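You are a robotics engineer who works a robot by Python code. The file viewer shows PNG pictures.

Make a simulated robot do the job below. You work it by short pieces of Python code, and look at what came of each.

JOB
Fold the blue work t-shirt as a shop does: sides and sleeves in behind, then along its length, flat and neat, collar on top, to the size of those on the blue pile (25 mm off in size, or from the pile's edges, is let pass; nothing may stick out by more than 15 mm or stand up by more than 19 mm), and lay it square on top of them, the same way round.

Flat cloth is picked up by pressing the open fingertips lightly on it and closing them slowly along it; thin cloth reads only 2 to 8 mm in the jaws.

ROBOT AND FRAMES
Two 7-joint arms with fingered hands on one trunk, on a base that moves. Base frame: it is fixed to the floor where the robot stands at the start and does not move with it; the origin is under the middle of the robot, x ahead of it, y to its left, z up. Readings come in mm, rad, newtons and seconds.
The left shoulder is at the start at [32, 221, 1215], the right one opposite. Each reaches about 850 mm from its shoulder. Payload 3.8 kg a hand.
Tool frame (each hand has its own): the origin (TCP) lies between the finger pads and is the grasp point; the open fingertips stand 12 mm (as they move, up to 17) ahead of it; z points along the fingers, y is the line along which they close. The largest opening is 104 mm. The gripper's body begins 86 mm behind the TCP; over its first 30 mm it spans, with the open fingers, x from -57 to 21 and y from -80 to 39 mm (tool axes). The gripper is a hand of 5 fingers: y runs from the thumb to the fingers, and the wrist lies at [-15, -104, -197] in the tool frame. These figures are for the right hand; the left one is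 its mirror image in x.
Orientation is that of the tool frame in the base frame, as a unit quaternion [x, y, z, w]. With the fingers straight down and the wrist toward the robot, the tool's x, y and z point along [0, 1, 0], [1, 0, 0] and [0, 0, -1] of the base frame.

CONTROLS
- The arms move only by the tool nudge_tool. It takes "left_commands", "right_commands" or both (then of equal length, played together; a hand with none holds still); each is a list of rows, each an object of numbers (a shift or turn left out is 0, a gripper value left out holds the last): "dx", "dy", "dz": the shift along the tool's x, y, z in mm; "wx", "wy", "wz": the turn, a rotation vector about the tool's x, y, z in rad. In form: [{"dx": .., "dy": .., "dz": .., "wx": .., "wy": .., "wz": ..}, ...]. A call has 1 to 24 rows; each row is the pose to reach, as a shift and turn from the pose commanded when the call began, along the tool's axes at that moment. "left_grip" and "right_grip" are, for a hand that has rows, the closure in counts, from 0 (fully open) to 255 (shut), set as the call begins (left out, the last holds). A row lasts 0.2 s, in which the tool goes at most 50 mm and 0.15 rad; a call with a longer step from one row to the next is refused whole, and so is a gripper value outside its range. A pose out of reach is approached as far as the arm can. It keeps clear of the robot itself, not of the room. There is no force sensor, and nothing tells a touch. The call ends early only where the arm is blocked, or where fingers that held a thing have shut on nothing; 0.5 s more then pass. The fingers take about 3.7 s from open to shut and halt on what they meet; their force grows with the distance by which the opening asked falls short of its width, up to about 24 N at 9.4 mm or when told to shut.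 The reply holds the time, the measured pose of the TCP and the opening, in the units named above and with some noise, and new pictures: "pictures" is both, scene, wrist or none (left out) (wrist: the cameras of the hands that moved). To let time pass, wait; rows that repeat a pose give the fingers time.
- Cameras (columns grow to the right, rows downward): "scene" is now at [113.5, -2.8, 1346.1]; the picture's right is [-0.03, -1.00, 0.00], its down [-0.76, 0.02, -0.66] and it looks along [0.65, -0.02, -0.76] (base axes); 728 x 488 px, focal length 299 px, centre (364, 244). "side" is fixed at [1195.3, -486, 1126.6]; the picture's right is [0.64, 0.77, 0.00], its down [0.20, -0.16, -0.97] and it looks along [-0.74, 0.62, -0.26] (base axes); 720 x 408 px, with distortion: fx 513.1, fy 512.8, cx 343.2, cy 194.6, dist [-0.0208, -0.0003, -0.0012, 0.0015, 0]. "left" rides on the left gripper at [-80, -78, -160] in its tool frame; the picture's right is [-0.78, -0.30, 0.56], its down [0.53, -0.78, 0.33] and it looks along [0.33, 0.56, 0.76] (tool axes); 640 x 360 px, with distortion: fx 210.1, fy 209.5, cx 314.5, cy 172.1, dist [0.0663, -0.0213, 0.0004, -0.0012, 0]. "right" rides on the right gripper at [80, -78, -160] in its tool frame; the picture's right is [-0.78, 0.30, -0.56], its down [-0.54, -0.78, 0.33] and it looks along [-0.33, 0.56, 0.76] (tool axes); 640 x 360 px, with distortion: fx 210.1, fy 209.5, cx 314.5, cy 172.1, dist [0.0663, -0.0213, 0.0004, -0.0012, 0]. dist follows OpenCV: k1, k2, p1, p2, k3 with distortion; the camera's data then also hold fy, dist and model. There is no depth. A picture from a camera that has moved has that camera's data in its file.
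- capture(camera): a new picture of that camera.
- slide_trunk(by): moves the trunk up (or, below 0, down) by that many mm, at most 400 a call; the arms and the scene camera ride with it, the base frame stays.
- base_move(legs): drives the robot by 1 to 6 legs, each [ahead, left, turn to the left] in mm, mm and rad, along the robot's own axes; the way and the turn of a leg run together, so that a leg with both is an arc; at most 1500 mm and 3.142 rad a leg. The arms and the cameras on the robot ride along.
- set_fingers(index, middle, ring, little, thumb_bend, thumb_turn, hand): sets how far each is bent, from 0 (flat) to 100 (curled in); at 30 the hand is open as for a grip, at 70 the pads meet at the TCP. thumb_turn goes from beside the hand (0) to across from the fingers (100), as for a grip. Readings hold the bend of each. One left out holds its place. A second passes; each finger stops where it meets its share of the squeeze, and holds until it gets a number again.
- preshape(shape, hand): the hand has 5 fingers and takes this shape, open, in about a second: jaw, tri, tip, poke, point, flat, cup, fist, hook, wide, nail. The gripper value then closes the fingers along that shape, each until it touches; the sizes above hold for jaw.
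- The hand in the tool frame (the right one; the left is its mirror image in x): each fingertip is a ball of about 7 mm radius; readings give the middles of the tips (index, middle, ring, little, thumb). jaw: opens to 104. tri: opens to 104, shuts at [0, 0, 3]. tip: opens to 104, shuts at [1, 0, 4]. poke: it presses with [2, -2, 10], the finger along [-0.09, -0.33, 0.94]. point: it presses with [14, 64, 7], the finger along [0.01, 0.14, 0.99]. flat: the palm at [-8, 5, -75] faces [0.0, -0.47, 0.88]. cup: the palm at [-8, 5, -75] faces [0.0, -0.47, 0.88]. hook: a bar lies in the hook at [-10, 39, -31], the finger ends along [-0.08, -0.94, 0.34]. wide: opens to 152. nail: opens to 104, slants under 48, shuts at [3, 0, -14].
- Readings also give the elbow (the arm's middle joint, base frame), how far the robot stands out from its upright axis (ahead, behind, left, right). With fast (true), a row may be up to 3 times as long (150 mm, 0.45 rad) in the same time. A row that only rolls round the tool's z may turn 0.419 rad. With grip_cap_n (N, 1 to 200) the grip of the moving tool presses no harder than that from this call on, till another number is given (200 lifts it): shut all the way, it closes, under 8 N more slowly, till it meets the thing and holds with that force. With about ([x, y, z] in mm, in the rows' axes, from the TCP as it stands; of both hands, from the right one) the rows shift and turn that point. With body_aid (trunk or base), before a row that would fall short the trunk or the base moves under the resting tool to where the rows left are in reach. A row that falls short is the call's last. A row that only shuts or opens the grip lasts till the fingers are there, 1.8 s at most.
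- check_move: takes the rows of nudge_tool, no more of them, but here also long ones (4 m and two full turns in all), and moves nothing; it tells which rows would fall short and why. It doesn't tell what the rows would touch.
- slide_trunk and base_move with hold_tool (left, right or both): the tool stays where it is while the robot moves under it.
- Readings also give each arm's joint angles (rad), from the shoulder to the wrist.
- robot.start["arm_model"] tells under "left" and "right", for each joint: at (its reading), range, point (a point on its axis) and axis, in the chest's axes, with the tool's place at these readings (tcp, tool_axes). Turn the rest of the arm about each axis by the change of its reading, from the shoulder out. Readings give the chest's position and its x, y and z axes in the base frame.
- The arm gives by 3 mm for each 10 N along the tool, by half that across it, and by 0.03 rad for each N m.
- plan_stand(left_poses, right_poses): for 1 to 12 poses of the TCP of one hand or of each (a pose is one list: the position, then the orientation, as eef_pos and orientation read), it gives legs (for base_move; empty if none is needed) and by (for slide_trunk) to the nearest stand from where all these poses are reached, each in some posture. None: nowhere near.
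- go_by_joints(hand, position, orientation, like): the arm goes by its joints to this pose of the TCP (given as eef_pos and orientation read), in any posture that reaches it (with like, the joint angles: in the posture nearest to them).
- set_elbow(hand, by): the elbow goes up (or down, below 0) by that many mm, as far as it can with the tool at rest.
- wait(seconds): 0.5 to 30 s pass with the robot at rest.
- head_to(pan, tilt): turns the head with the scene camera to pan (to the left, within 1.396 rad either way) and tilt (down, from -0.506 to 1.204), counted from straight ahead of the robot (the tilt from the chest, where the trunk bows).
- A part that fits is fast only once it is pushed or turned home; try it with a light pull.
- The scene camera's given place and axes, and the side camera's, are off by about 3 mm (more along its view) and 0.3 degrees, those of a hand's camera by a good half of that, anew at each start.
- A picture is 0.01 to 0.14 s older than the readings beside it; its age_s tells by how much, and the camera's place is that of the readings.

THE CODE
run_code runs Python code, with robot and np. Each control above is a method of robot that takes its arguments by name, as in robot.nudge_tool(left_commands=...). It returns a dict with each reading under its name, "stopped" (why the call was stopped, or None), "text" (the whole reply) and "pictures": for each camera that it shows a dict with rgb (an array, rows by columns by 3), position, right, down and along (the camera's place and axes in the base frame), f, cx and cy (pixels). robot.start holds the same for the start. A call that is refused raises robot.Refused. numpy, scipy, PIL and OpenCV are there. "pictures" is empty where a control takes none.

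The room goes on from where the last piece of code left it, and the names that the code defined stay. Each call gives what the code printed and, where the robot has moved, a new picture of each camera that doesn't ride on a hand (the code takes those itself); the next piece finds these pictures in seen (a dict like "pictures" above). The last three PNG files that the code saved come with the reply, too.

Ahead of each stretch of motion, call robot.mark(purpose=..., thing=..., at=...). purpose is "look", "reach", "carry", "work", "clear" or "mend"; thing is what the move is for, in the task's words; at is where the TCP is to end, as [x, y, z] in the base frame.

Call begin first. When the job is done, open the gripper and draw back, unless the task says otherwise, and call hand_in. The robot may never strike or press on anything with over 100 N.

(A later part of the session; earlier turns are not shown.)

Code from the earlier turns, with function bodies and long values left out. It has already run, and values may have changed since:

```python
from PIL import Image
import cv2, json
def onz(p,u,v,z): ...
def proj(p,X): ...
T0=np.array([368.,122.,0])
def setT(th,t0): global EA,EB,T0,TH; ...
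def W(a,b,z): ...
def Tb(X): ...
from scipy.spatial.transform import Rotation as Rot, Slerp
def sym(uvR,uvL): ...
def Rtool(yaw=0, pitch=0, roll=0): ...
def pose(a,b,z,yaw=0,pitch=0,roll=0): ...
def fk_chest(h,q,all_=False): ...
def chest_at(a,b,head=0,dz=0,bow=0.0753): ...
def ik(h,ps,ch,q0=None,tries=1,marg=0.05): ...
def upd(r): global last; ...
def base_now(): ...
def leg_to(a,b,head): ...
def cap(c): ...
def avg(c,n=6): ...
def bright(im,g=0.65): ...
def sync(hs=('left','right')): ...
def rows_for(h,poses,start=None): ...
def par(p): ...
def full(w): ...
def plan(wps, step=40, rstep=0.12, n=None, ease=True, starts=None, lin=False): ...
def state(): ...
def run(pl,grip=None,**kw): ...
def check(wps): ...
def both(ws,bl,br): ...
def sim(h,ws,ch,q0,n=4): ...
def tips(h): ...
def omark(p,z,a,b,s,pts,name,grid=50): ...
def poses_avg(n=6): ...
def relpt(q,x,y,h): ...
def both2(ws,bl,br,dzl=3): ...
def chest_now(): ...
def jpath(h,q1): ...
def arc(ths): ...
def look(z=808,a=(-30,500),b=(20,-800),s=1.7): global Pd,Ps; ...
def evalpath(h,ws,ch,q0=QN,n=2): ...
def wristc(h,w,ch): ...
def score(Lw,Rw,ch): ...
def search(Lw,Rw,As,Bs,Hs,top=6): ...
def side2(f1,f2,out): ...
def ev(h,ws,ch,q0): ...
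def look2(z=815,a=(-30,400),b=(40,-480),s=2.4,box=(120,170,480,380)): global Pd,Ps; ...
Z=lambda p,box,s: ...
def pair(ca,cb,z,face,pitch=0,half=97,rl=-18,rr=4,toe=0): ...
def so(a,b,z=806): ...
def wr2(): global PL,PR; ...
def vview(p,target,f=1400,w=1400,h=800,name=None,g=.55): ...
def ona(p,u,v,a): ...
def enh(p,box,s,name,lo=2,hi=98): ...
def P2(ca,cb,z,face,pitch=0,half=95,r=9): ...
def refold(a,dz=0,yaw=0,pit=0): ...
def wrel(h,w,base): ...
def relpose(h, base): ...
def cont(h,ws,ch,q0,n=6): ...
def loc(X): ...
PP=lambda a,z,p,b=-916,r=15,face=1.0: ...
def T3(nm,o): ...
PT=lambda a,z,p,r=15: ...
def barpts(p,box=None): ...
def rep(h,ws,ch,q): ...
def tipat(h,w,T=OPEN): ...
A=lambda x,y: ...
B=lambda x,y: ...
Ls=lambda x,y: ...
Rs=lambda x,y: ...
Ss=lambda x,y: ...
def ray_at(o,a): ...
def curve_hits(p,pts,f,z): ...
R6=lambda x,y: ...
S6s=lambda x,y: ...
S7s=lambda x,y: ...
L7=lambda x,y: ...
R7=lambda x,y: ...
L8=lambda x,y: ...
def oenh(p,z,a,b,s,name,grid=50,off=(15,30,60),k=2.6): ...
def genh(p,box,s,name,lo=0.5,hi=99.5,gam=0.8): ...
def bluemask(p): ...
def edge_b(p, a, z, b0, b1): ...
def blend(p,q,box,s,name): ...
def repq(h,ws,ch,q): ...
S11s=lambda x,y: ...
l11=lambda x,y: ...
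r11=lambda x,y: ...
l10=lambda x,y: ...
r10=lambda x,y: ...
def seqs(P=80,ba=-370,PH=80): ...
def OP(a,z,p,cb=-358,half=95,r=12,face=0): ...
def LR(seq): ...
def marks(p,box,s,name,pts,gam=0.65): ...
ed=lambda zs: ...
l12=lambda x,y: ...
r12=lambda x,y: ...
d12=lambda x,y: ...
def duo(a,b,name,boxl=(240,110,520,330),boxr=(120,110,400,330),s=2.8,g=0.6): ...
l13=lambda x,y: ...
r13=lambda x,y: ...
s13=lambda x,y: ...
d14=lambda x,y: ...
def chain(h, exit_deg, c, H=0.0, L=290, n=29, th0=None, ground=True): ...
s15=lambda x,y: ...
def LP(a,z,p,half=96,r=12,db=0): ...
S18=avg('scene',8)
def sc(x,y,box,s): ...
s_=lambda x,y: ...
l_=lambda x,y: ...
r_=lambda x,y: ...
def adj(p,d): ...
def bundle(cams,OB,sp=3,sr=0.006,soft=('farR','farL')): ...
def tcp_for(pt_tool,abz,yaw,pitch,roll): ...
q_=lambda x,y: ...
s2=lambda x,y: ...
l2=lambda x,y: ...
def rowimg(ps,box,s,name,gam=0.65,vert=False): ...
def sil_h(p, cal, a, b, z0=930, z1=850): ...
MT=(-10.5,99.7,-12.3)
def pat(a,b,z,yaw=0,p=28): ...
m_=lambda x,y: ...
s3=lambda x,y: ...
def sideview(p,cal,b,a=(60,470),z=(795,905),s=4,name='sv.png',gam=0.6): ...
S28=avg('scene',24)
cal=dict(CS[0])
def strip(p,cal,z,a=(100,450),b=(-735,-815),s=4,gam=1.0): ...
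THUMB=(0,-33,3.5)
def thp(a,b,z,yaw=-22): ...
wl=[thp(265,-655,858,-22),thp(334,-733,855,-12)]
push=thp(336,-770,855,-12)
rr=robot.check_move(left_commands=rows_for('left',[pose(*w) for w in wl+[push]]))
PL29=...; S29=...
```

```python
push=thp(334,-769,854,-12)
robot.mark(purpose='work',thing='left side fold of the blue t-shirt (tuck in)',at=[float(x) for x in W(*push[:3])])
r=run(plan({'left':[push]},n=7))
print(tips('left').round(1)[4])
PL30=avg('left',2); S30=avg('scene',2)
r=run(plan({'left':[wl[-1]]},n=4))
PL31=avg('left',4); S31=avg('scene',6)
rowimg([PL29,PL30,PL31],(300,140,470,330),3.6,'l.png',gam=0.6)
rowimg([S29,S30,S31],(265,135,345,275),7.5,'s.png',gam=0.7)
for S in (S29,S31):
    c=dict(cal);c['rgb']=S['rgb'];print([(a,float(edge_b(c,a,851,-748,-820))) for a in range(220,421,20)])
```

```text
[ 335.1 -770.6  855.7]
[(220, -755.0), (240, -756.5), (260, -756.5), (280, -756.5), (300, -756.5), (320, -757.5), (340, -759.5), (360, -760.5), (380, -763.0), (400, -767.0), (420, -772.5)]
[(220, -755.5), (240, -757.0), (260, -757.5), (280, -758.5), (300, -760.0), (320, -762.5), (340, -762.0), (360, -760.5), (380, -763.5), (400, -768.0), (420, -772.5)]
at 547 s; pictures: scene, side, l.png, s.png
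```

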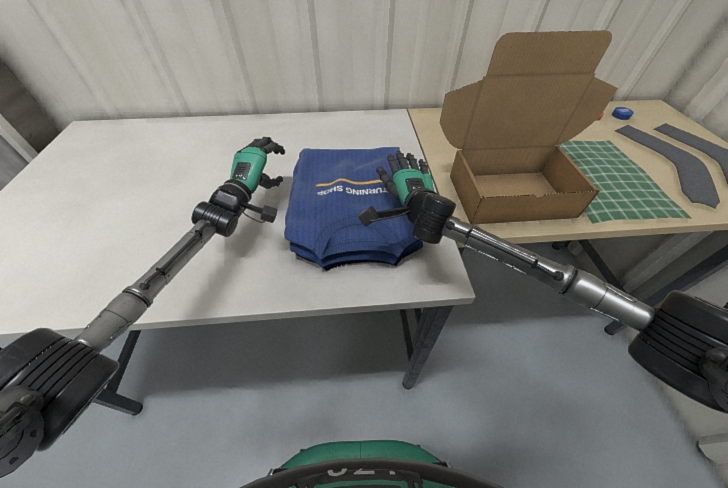

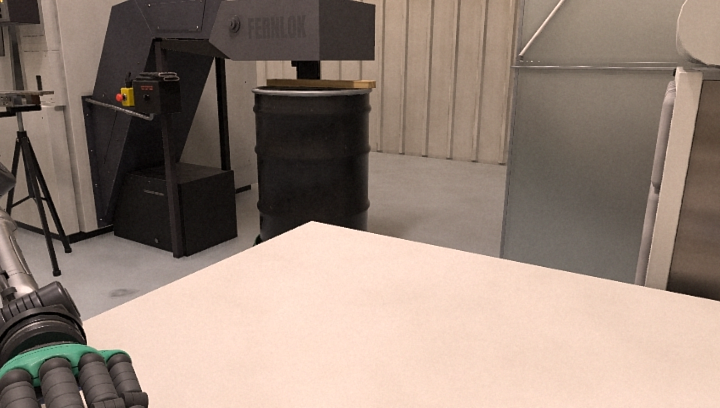

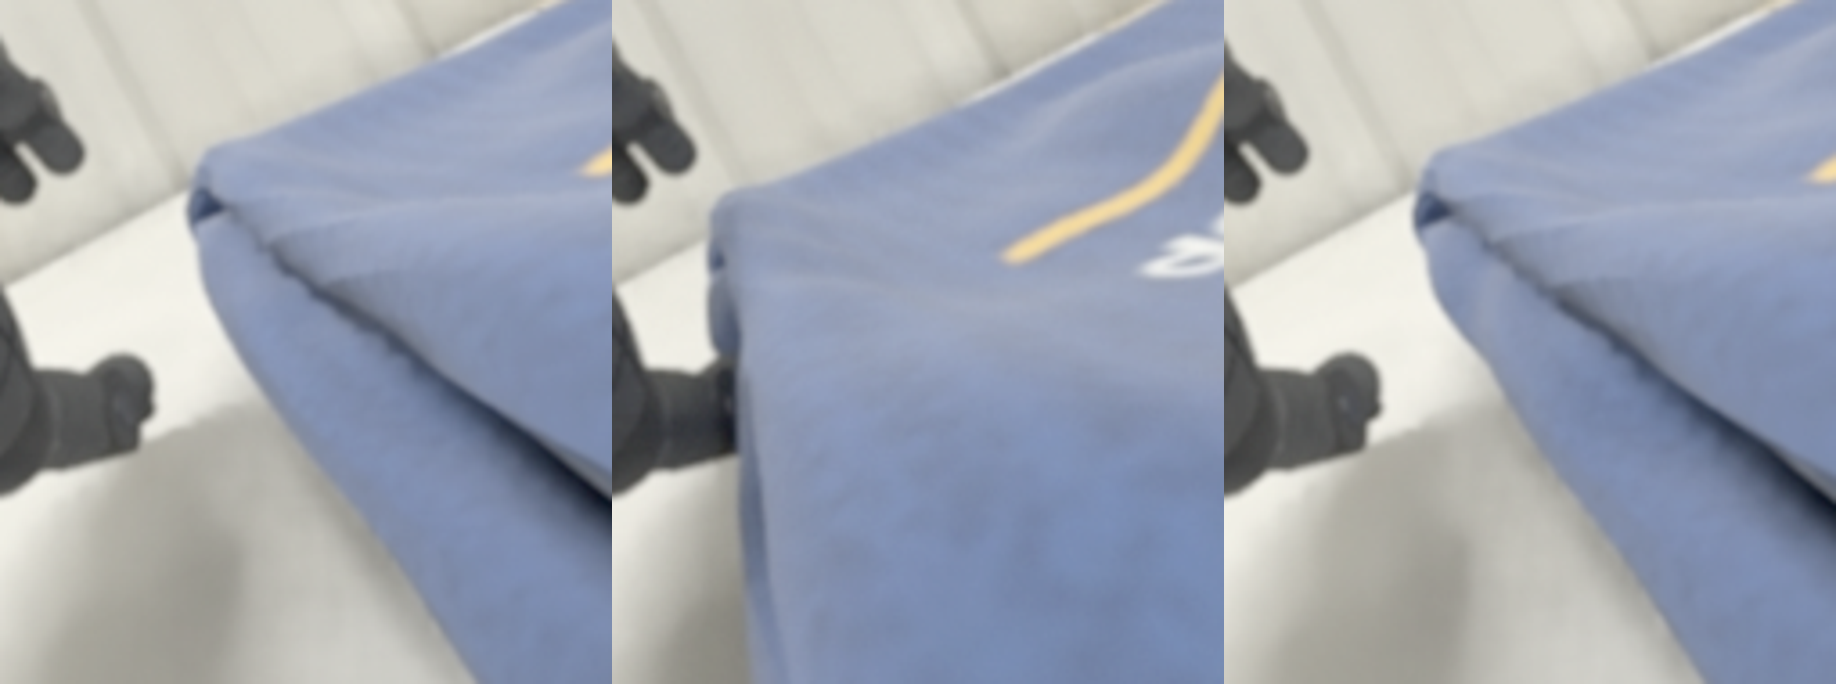

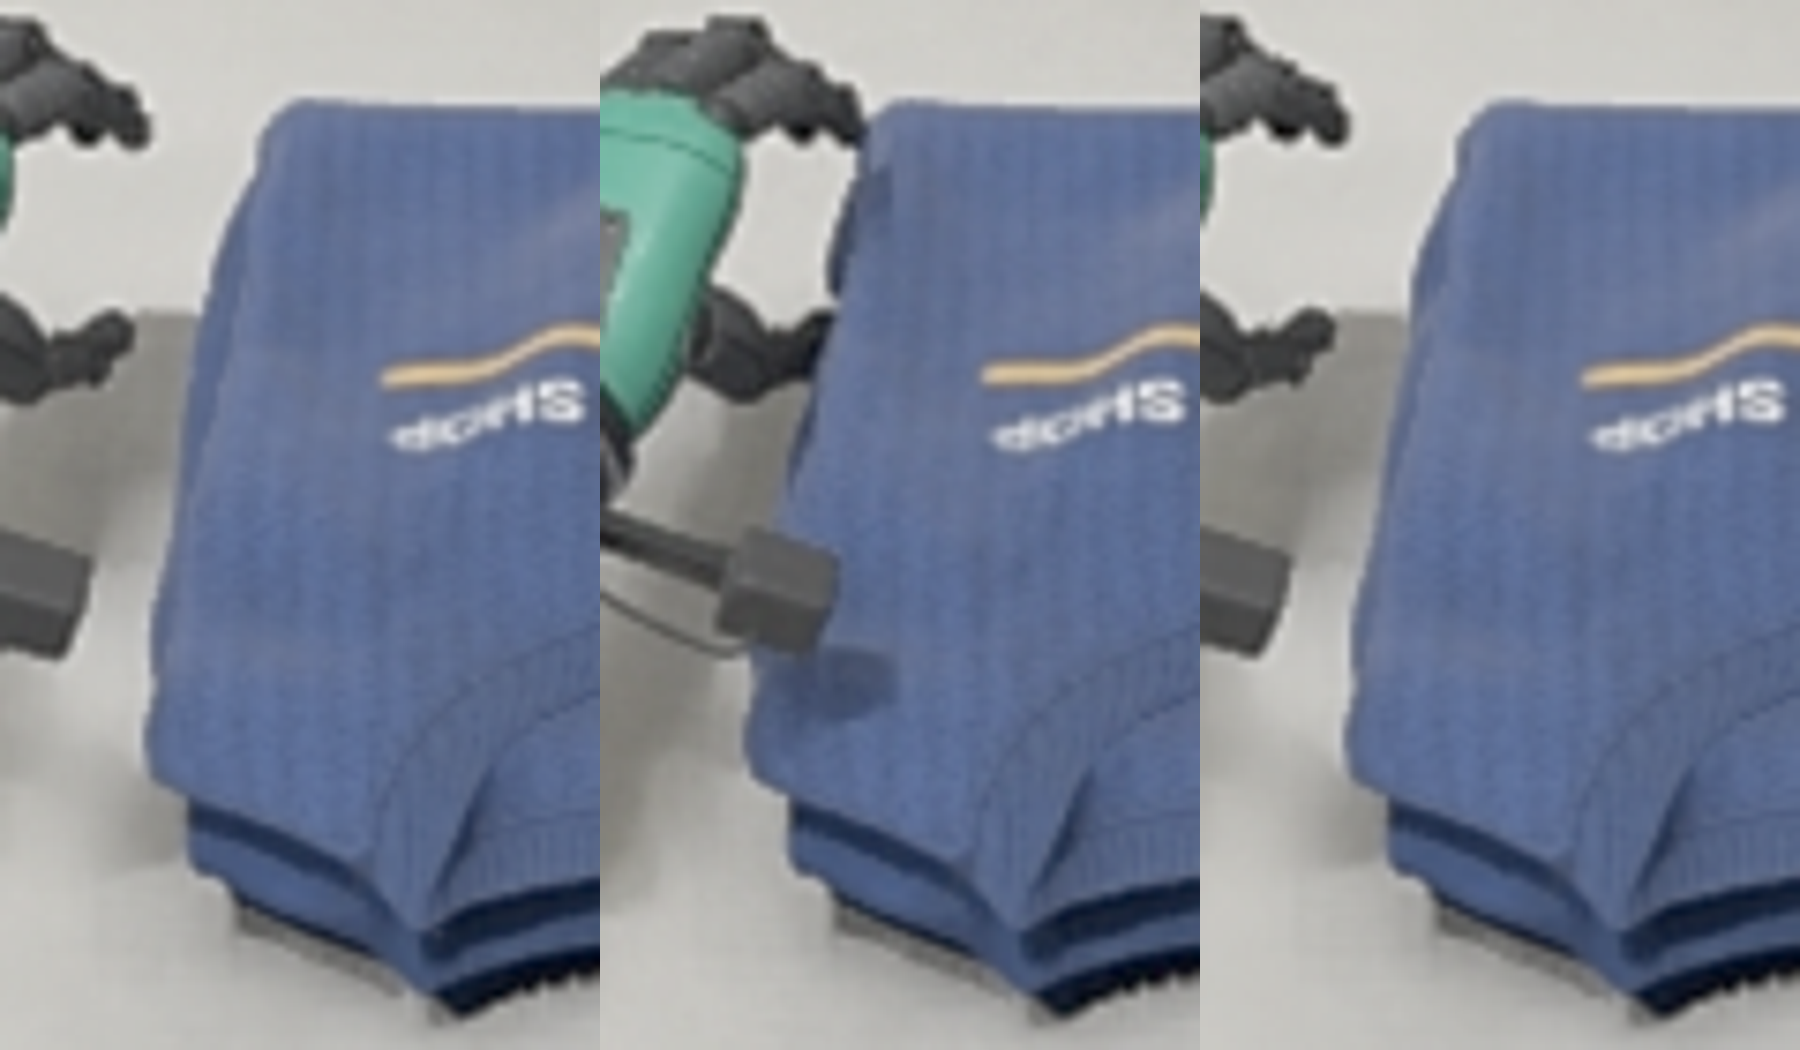

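```python
pre=thp(366,-746,854,-12); push=thp(368,-774,854,-12); back=thp(345,-733,855,-12)
rr=robot.check_move(left_commands=rows_for('left',[pose(*w) for w in (pre,push,back)]));print(rr['text'][:60])
if rr['text'].startswith('every row'):
    robot.mark(purpose='work',thing='left side fold of the blue t-shirt (tuck in)',at=[float(x) for x in W(*push[:3])])
    r=run(plan({'left':[pre,push]},step=9))
    print(tips('left').round(1)[4])
    S32=avg('scene',2)
    r=run(plan({'left':[back]},n=4))
    PL33=avg('left',4); S33=avg('scene',10)
    rowimg([S31,S32,S33],(265,135,345,275),7.5,'s.png',gam=0.7)
    rowimg([PL29,PL33],(300,140,470,330),4.6,'l.png',gam=0.6)
    c=dict(cal);c['rgb']=S33['rgb'];print([(a,float(edge_b(c,a,851,-748,-820))) for a in range(220,421,10)])
    ims=[strip(S33,cal,851,a=(200,450)),strip(S33,cal,870,a=(200,450))]
    C_=Image.new('RGB',(sum(i.width for i in ims)+20,ims[0].height));x=0
    for i in ims: C_.paste(i,(x,0));x+=i.width+10
    C_.save('c.png')
```

```text
every row is in reach
left fingertips at the last pose, as n
[ 368.2 -773.1  856.4]
[(220, -755.5), (230, -756.5), (240, -757.0), (250, -757.5), (260, -757.5), (270, -758.0), (280, -758.0), (290, -758.5), (300, -759.0), (310, -759.0), (320, -760.0), (330, -760.5), (340, -763.5), (350, -765.5), (360, -766.5), (370, -768.0), (380, -769.0), (390, -769.0), (400, -771.0), (410, -772.0), (420, -773.5)]
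at 550 s; pictures: scene, side, s.png, l.png, c.png
```

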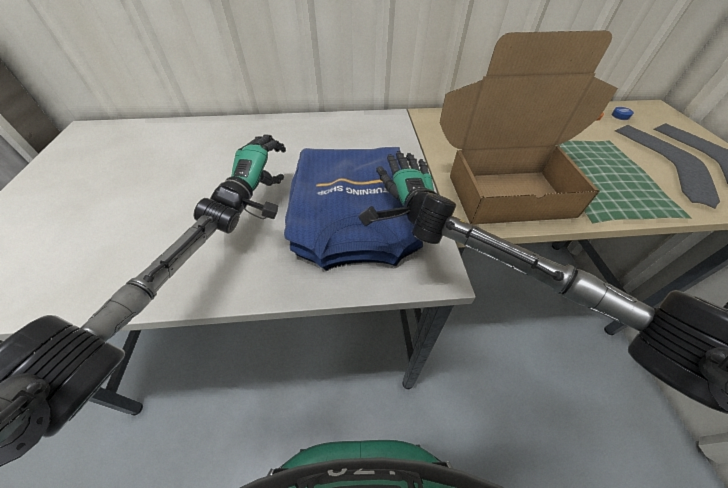

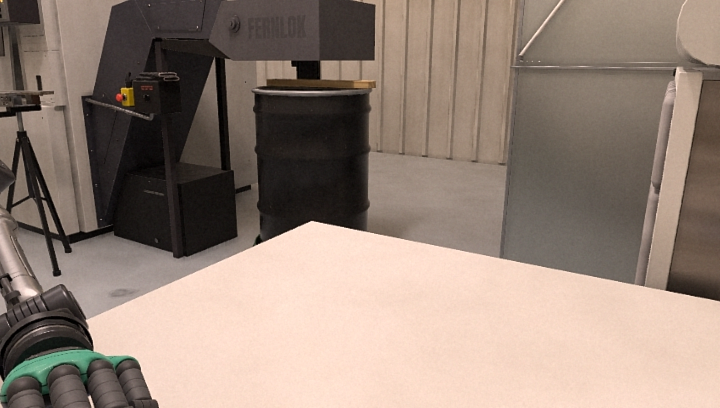

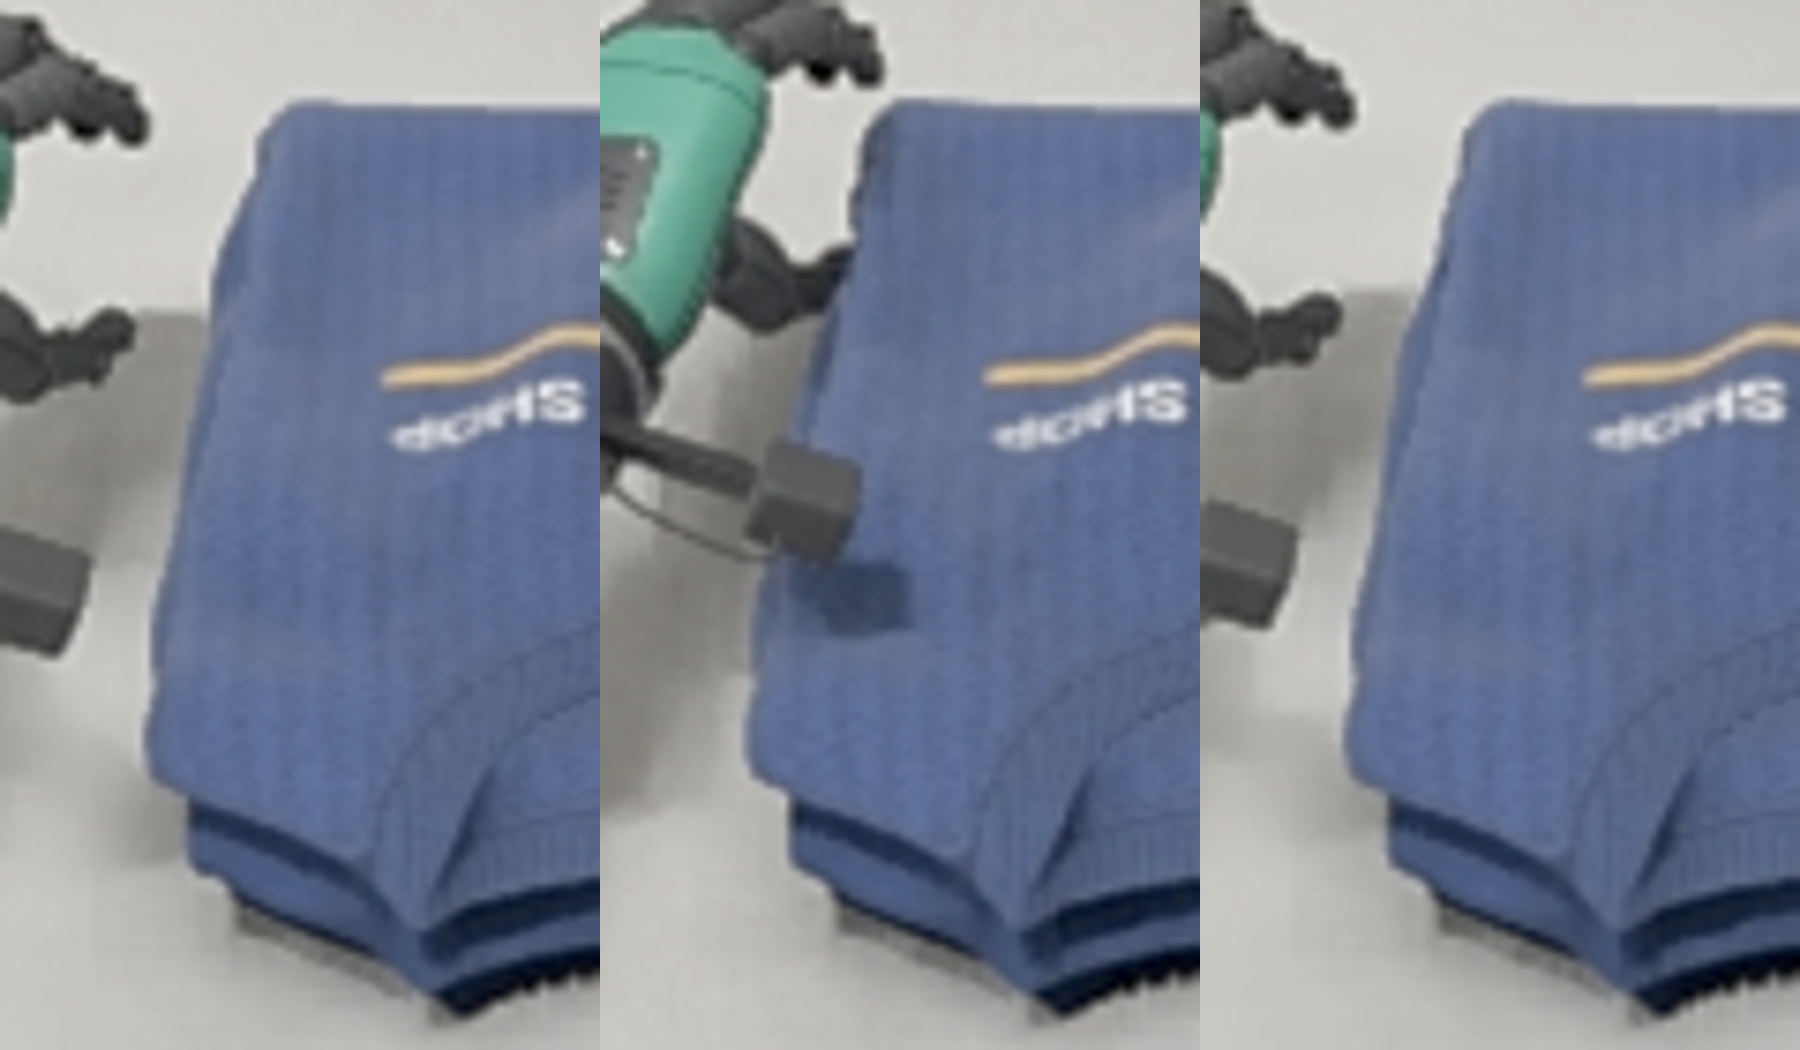

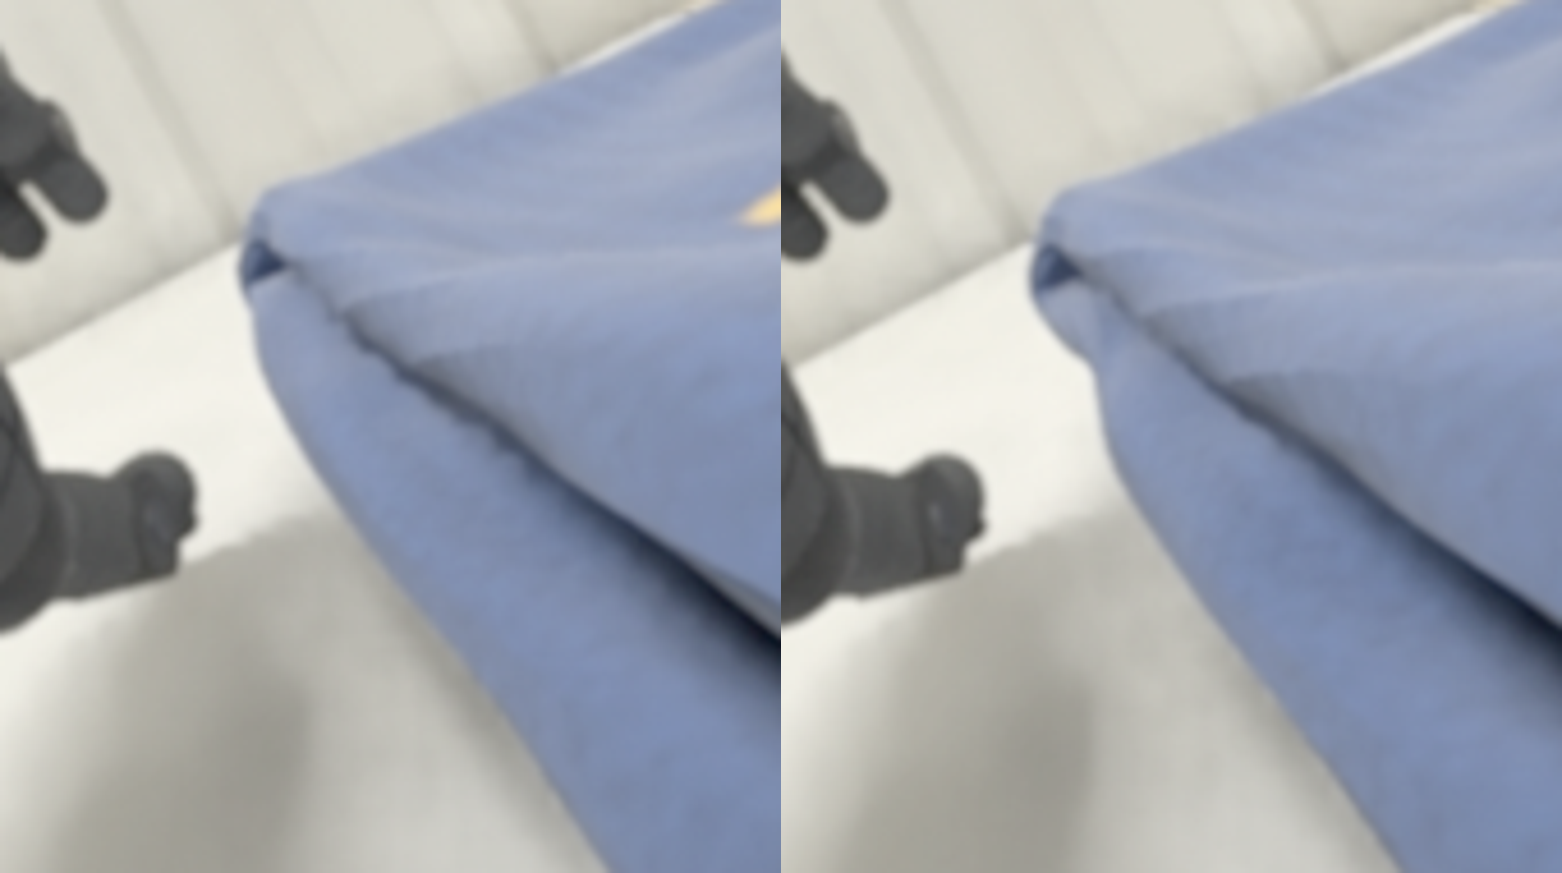

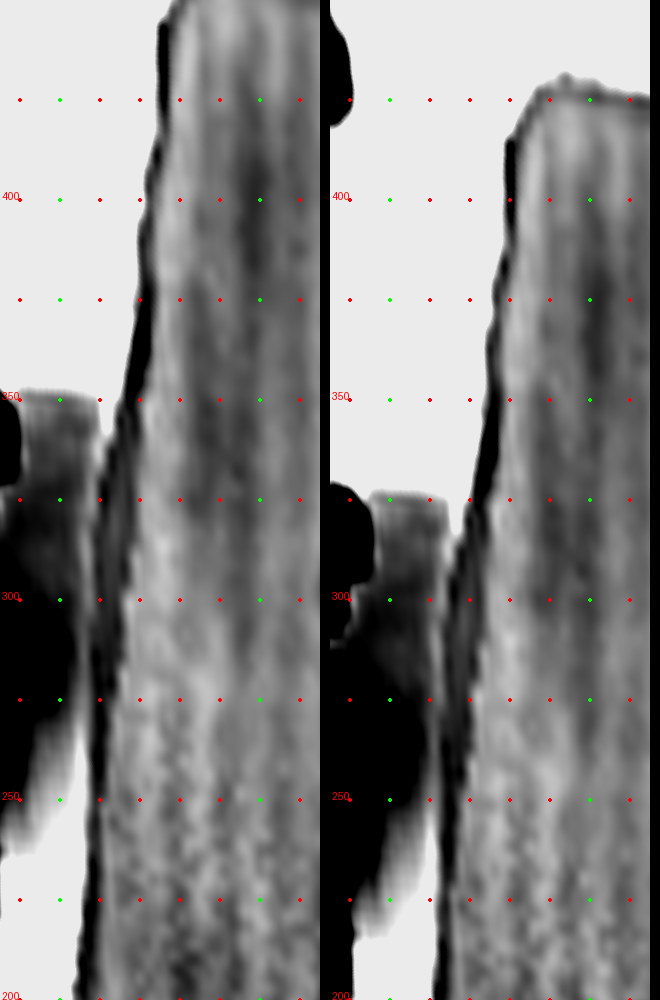

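```python
pre=thp(320,-744,854,-10); push=thp(318,-773,853.5,-10); back=thp(310,-728,856,-12)
rr=robot.check_move(left_commands=rows_for('left',[pose(*w) for w in (pre,push,back)]));print(rr['text'][:60])
if rr['text'].startswith('every row'):
    robot.mark(purpose='work',thing='left side fold of the blue t-shirt (tuck in)',at=[float(x) for x in W(*push[:3])])
    r=run(plan({'left':[pre,push]},step=9))
    print(tips('left').round(1)[4])
    S34=avg('scene',2)
    r=run(plan({'left':[back]},n=4))
    PL35=avg('left',4); S35=avg('scene',10)
    rowimg([S33,S34,S35],(265,135,345,275),7.5,'s.png',gam=0.7)
    rowimg([PL29,PL35],(300,140,470,330),4.6,'l.png',gam=0.6)
    def edge_blue(p,cal,a,z,b0,b1):
        bs=np.linspace(b0,b1,int(abs(b1-b0)*4)+1); uv=proj(cal,np.array([W(a,b,z) for b in bs])).astype(np.float32)
        im=p['rgb'].astype(np.float32); v=cv2.remap(im[...,2]-im[...,0],uv[None,:,0],uv[None,:,1],cv2.INTER_LINEAR)[0]
        return float(bs[np.argmax(v>(np.median(v[:8])+np.median(v[-40:]))/2)])
    for S in (S28,S33,S35): print([(a,edge_blue(S,cal,a,851,-745,-800)) for a in range(240,421,15)])
    ims=[strip(S35,cal,851,a=(200,450)),strip(S35,cal,870,a=(200,450))]
    C_=Image.new('RGB',(sum(i.width for i in ims)+20,ims[0].height));x=0
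    for i in ims: C_.paste(i,(x,0));x+=i.width+10
    C_.save('c.png')
```

```text
every row is in reach
left fingertips at the last pose, as n
[ 318.6 -772.2  855.5]
[(240, -757.25), (255, -757.75), (270, -757.0), (285, -756.75), (300, -756.75), (315, -756.5), (330, -757.75), (345, -759.5), (360, -761.5), (375, -763.25), (390, -765.25), (405, -768.75), (420, -773.25)]
[(240, -757.75), (255, -758.0), (270, -757.5), (285, -757.75), (300, -758.25), (315, -758.75), (330, -760.25), (345, -763.75), (360, -767.25), (375, -769.5), (390, -770.0), (405, -771.75), (420, -774.5)]
[(240, -760.25), (255, -760.75), (270, -761.25), (285, -763.0), (300, -764.0), (315, -766.5), (330, -768.0), (345, -767.5), (360, -769.0), (375, -770.5), (390, -772.0), (405, -774.75), (420, -778.25)]
at 555 s; pictures: scene, side, s.png, l.png, c.png
```

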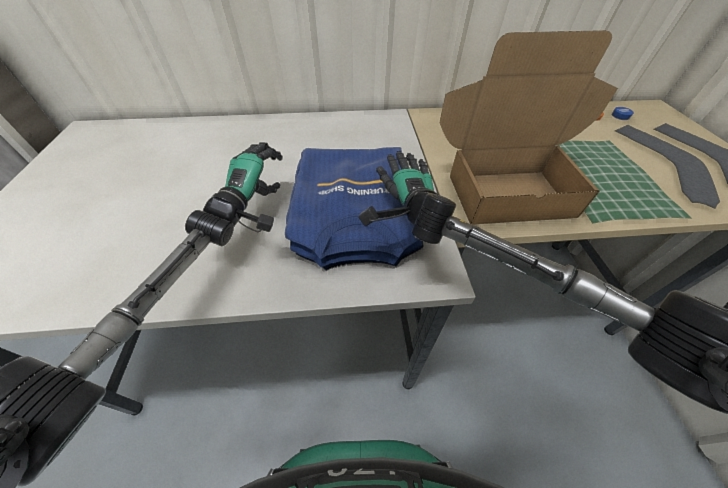

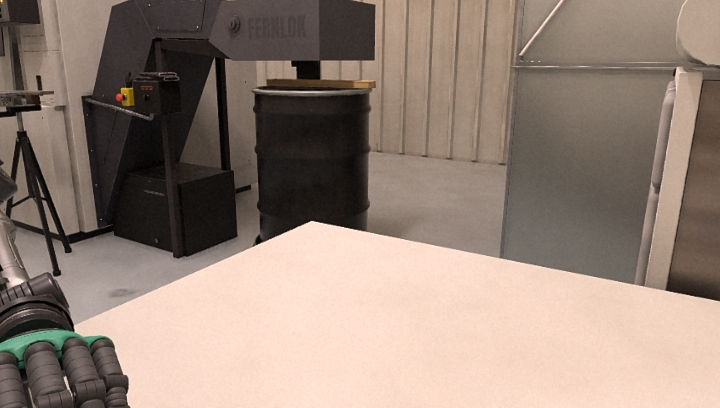

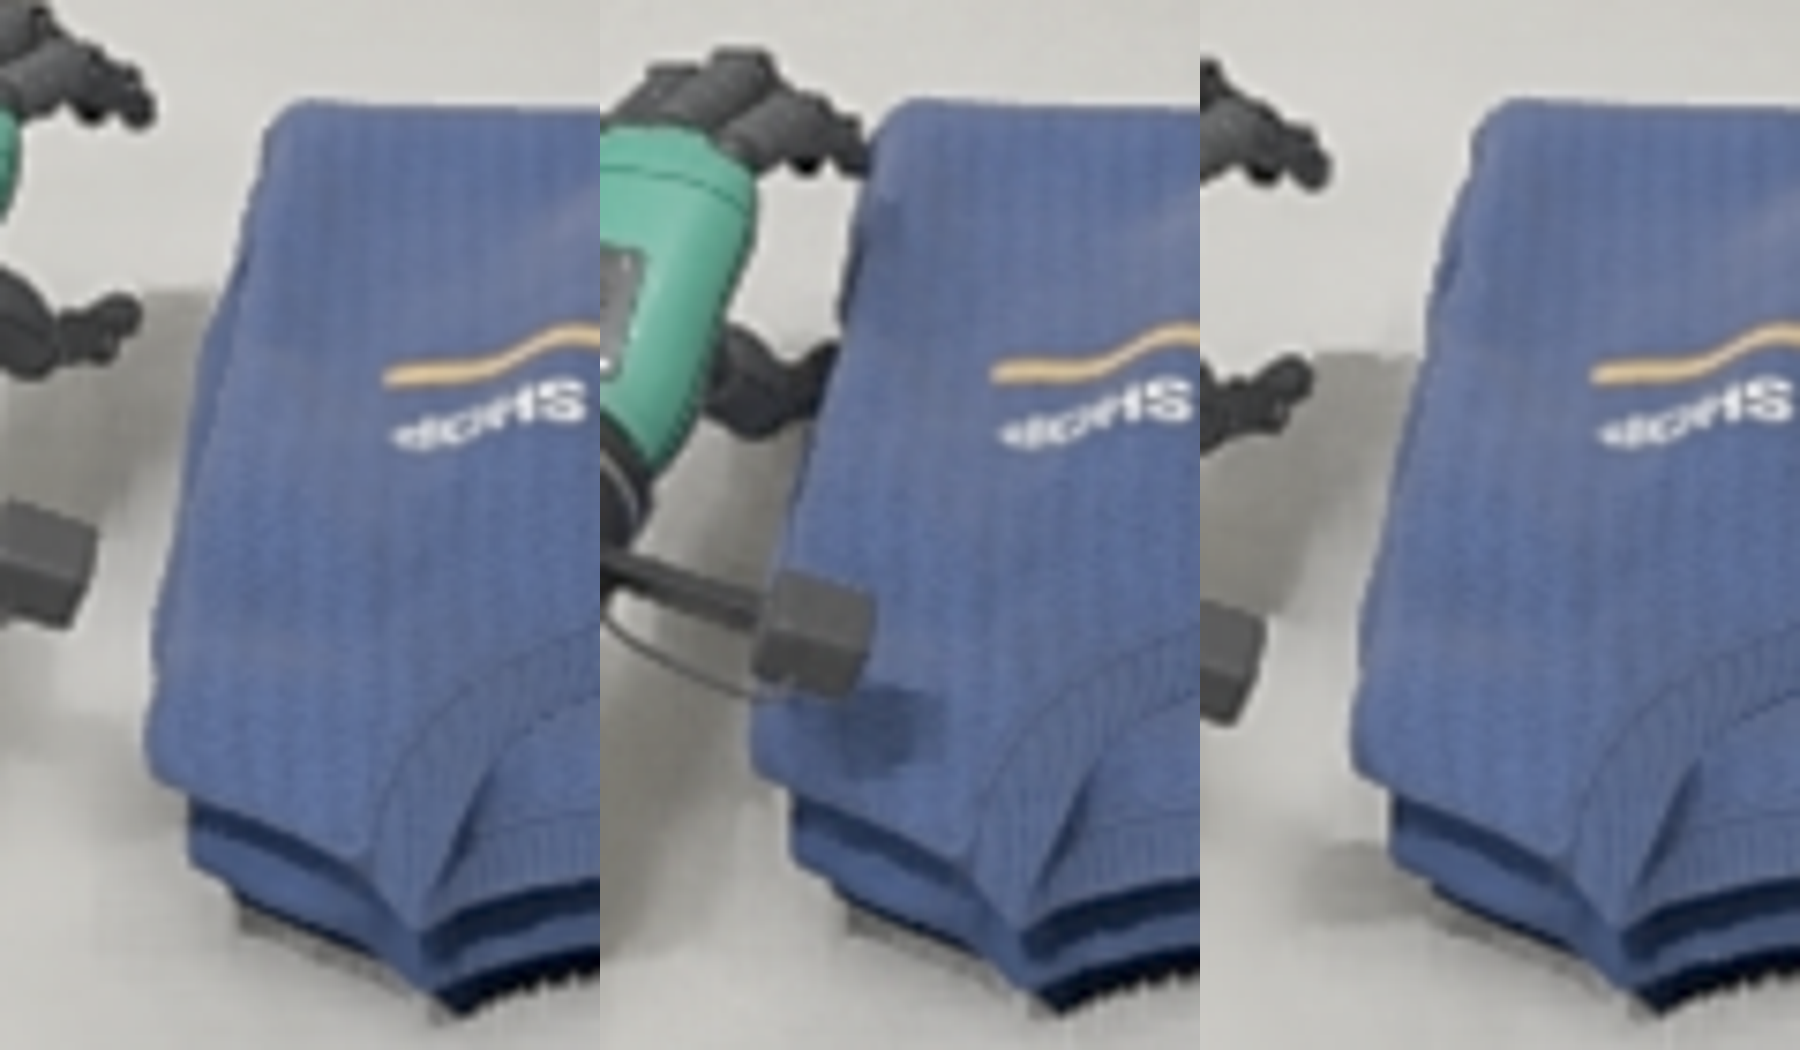

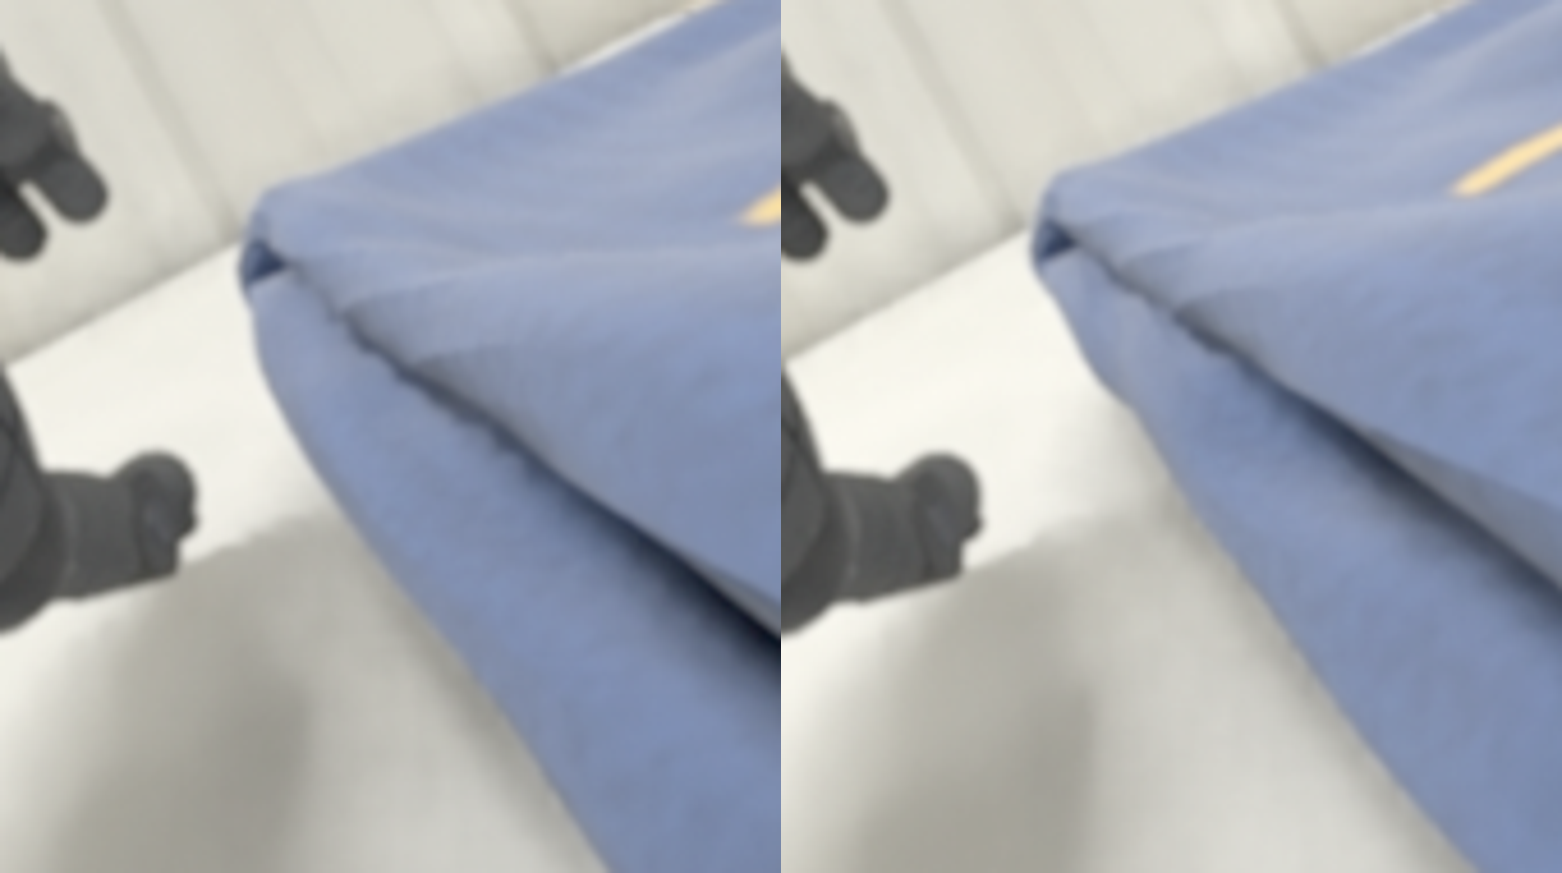

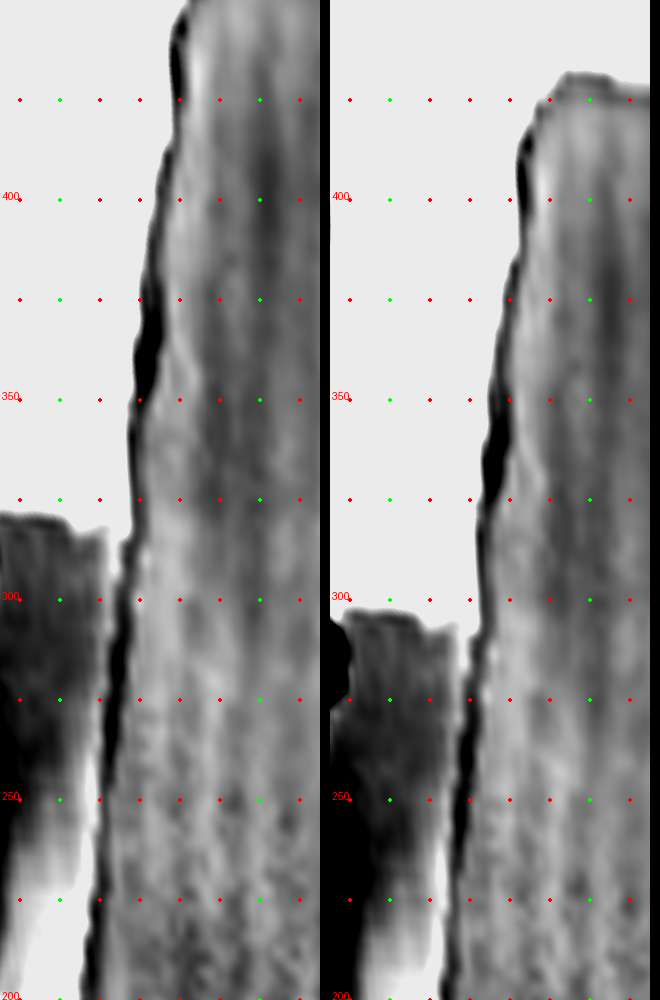

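```python
wl=[(270,-670,890,-20,55,-12),(140,-570,895,-32,55,-12)]
wr=[(150,-1050,895,6,40,5),(30,-1130,890,16,55,12)]
check({'left':wl,'right':wr})
for w in wr:
    P=pose(*w);R=Rot.from_quat(P[3:]);f=lambda v:Tb(np.array(P[:3])+R.apply(v)).round(0).tolist()
    print('cam',f([80,-78,-160]),'wrist',f([-15,-104,-197]),'mid',f(MT),'little',f([-53,70,-30]),'palm',f([-8,5,-75]))
```

```text
every row is in reach
left fingertips at the last pose, as now bent (base frame): [[696.0, -389.0, 920.0], [703.0, -374.0, 918.0], [708.0, -357.0, 919.0], [706.0, -339.0, 925.0], [662.0, -374.0, 867.0]]
right fingertips at the last pose, as now bent (base frame): [[770.0, -921.0, 984.0], [794.0, -930.0, 986.0], [802.0, -951.0, 980.0], [800.0, -982.0, 965.0], [719.0, -927.0, 967.0]]
cam [-23.0, -1002.0, 972.0] wrist [-50.0, -1103.0, 977.0] mid [220.0, -1054.0, 968.0] little [193.0, -1101.0, 959.0] palm [108.0, -1069.0, 955.0]
cam [-162.0, -1138.0, 925.0] wrist [-161.0, -1243.0, 914.0] mid [81.0, -1129.0, 977.0] little [70.0, -1179.0, 958.0] palm [-17.0, -1168.0, 935.0]
at 555 s; pictures: scene, side
```

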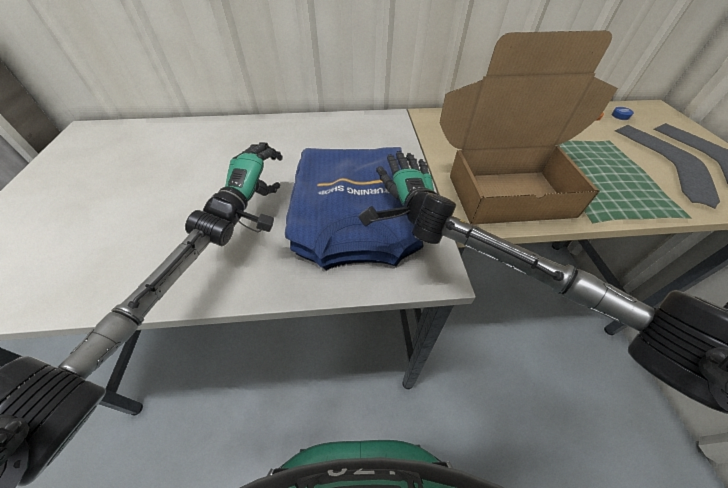

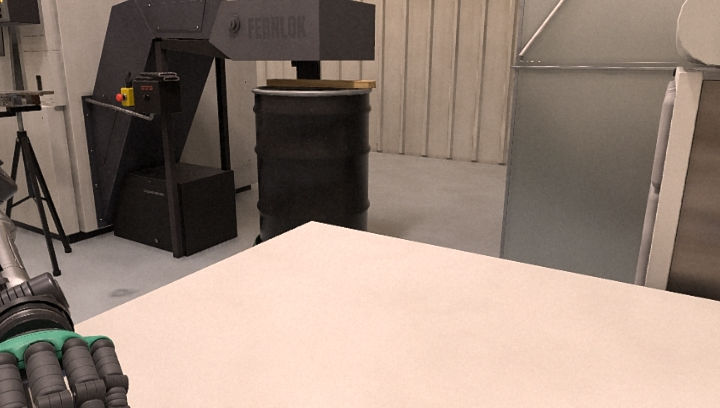

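```python
for u,v in [(628,322),(650,360),(690,430),(705,460)]: print((u,v),Tb(onz(S18,u,v,0)).round(0))
for u,v in [(458,246),(720,232)]: print('2nd table front',Tb(onz(S18,u,v,790)).round(0))
genh(S18,(480,200,728,488),3.5,'c.png',gam=0.7)
```

```text
(628, 322) [  225. -2177.     0.]
(650, 360) [   51. -2157.     0.]
(690, 430) [ -207. -2127.     0.]
(705, 460) [ -298. -2109.     0.]
2nd table front [  136. -1132.   790.]
2nd table front [  123. -1762.   790.]
at 555 s; pictures: c.png
```

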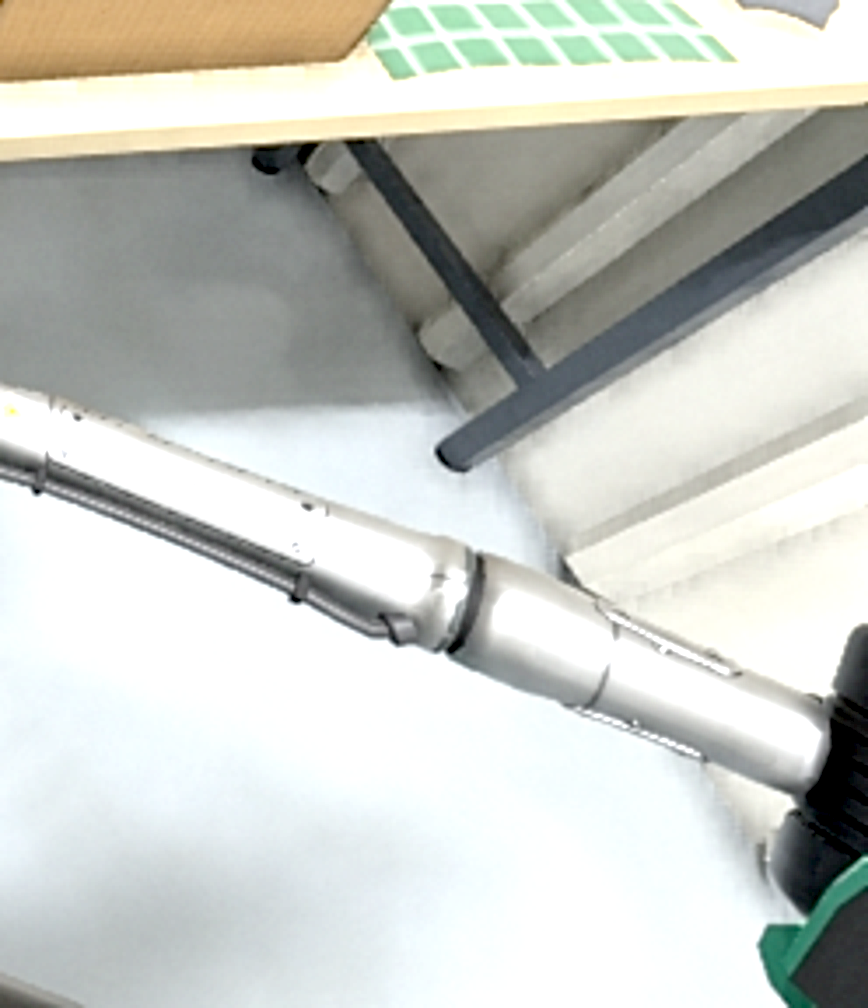

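```python
robot.mark(purpose='clear',thing='folded blue t-shirt on the pile',at=[float(x) for x in W(*wl[-1][:3])])
r=run(plan({'left':wl,'right':wr},step=28),grip={'left':0,'right':0})
state()
S40=avg('scene',12); PL40=avg('left',6); PR40=avg('right',6)
genh(S40,(275,135,440,280),8,'s40.png',gam=0.7)
genh(PL40,(300,40,640,260),5,'pl.png',gam=0.6)
genh(PR40,(0,30,340,250),5,'pr.png',gam=0.6)
```

```text
left meas [ 140.6 -571.1  896.2  -32.3   54.9  -11.8] cmd [ 140. -570.  895.  -32.   55.  -12.] gap 98.3 q [ 0.33  1.33 -0.81  1.54  0.56  0.77  0.74] elbow [-284. -376. 1103.]
right meas [   29.7 -1130.4   889.8    15.8    54.8    12.4] cmd [   30. -1130.   890.    16.    55.    12.] gap 95.9 q [ 0.01  1.46 -0.78  2.06 -1.83 -0.75  2.99] elbow [ -367. -1381.  1132.]
base [-389.1 -869.1   -3.3] chest z 1189.2 clock 558.4
at 558 s; pictures: scene, side, s40.png, pl.png, pr.png
```

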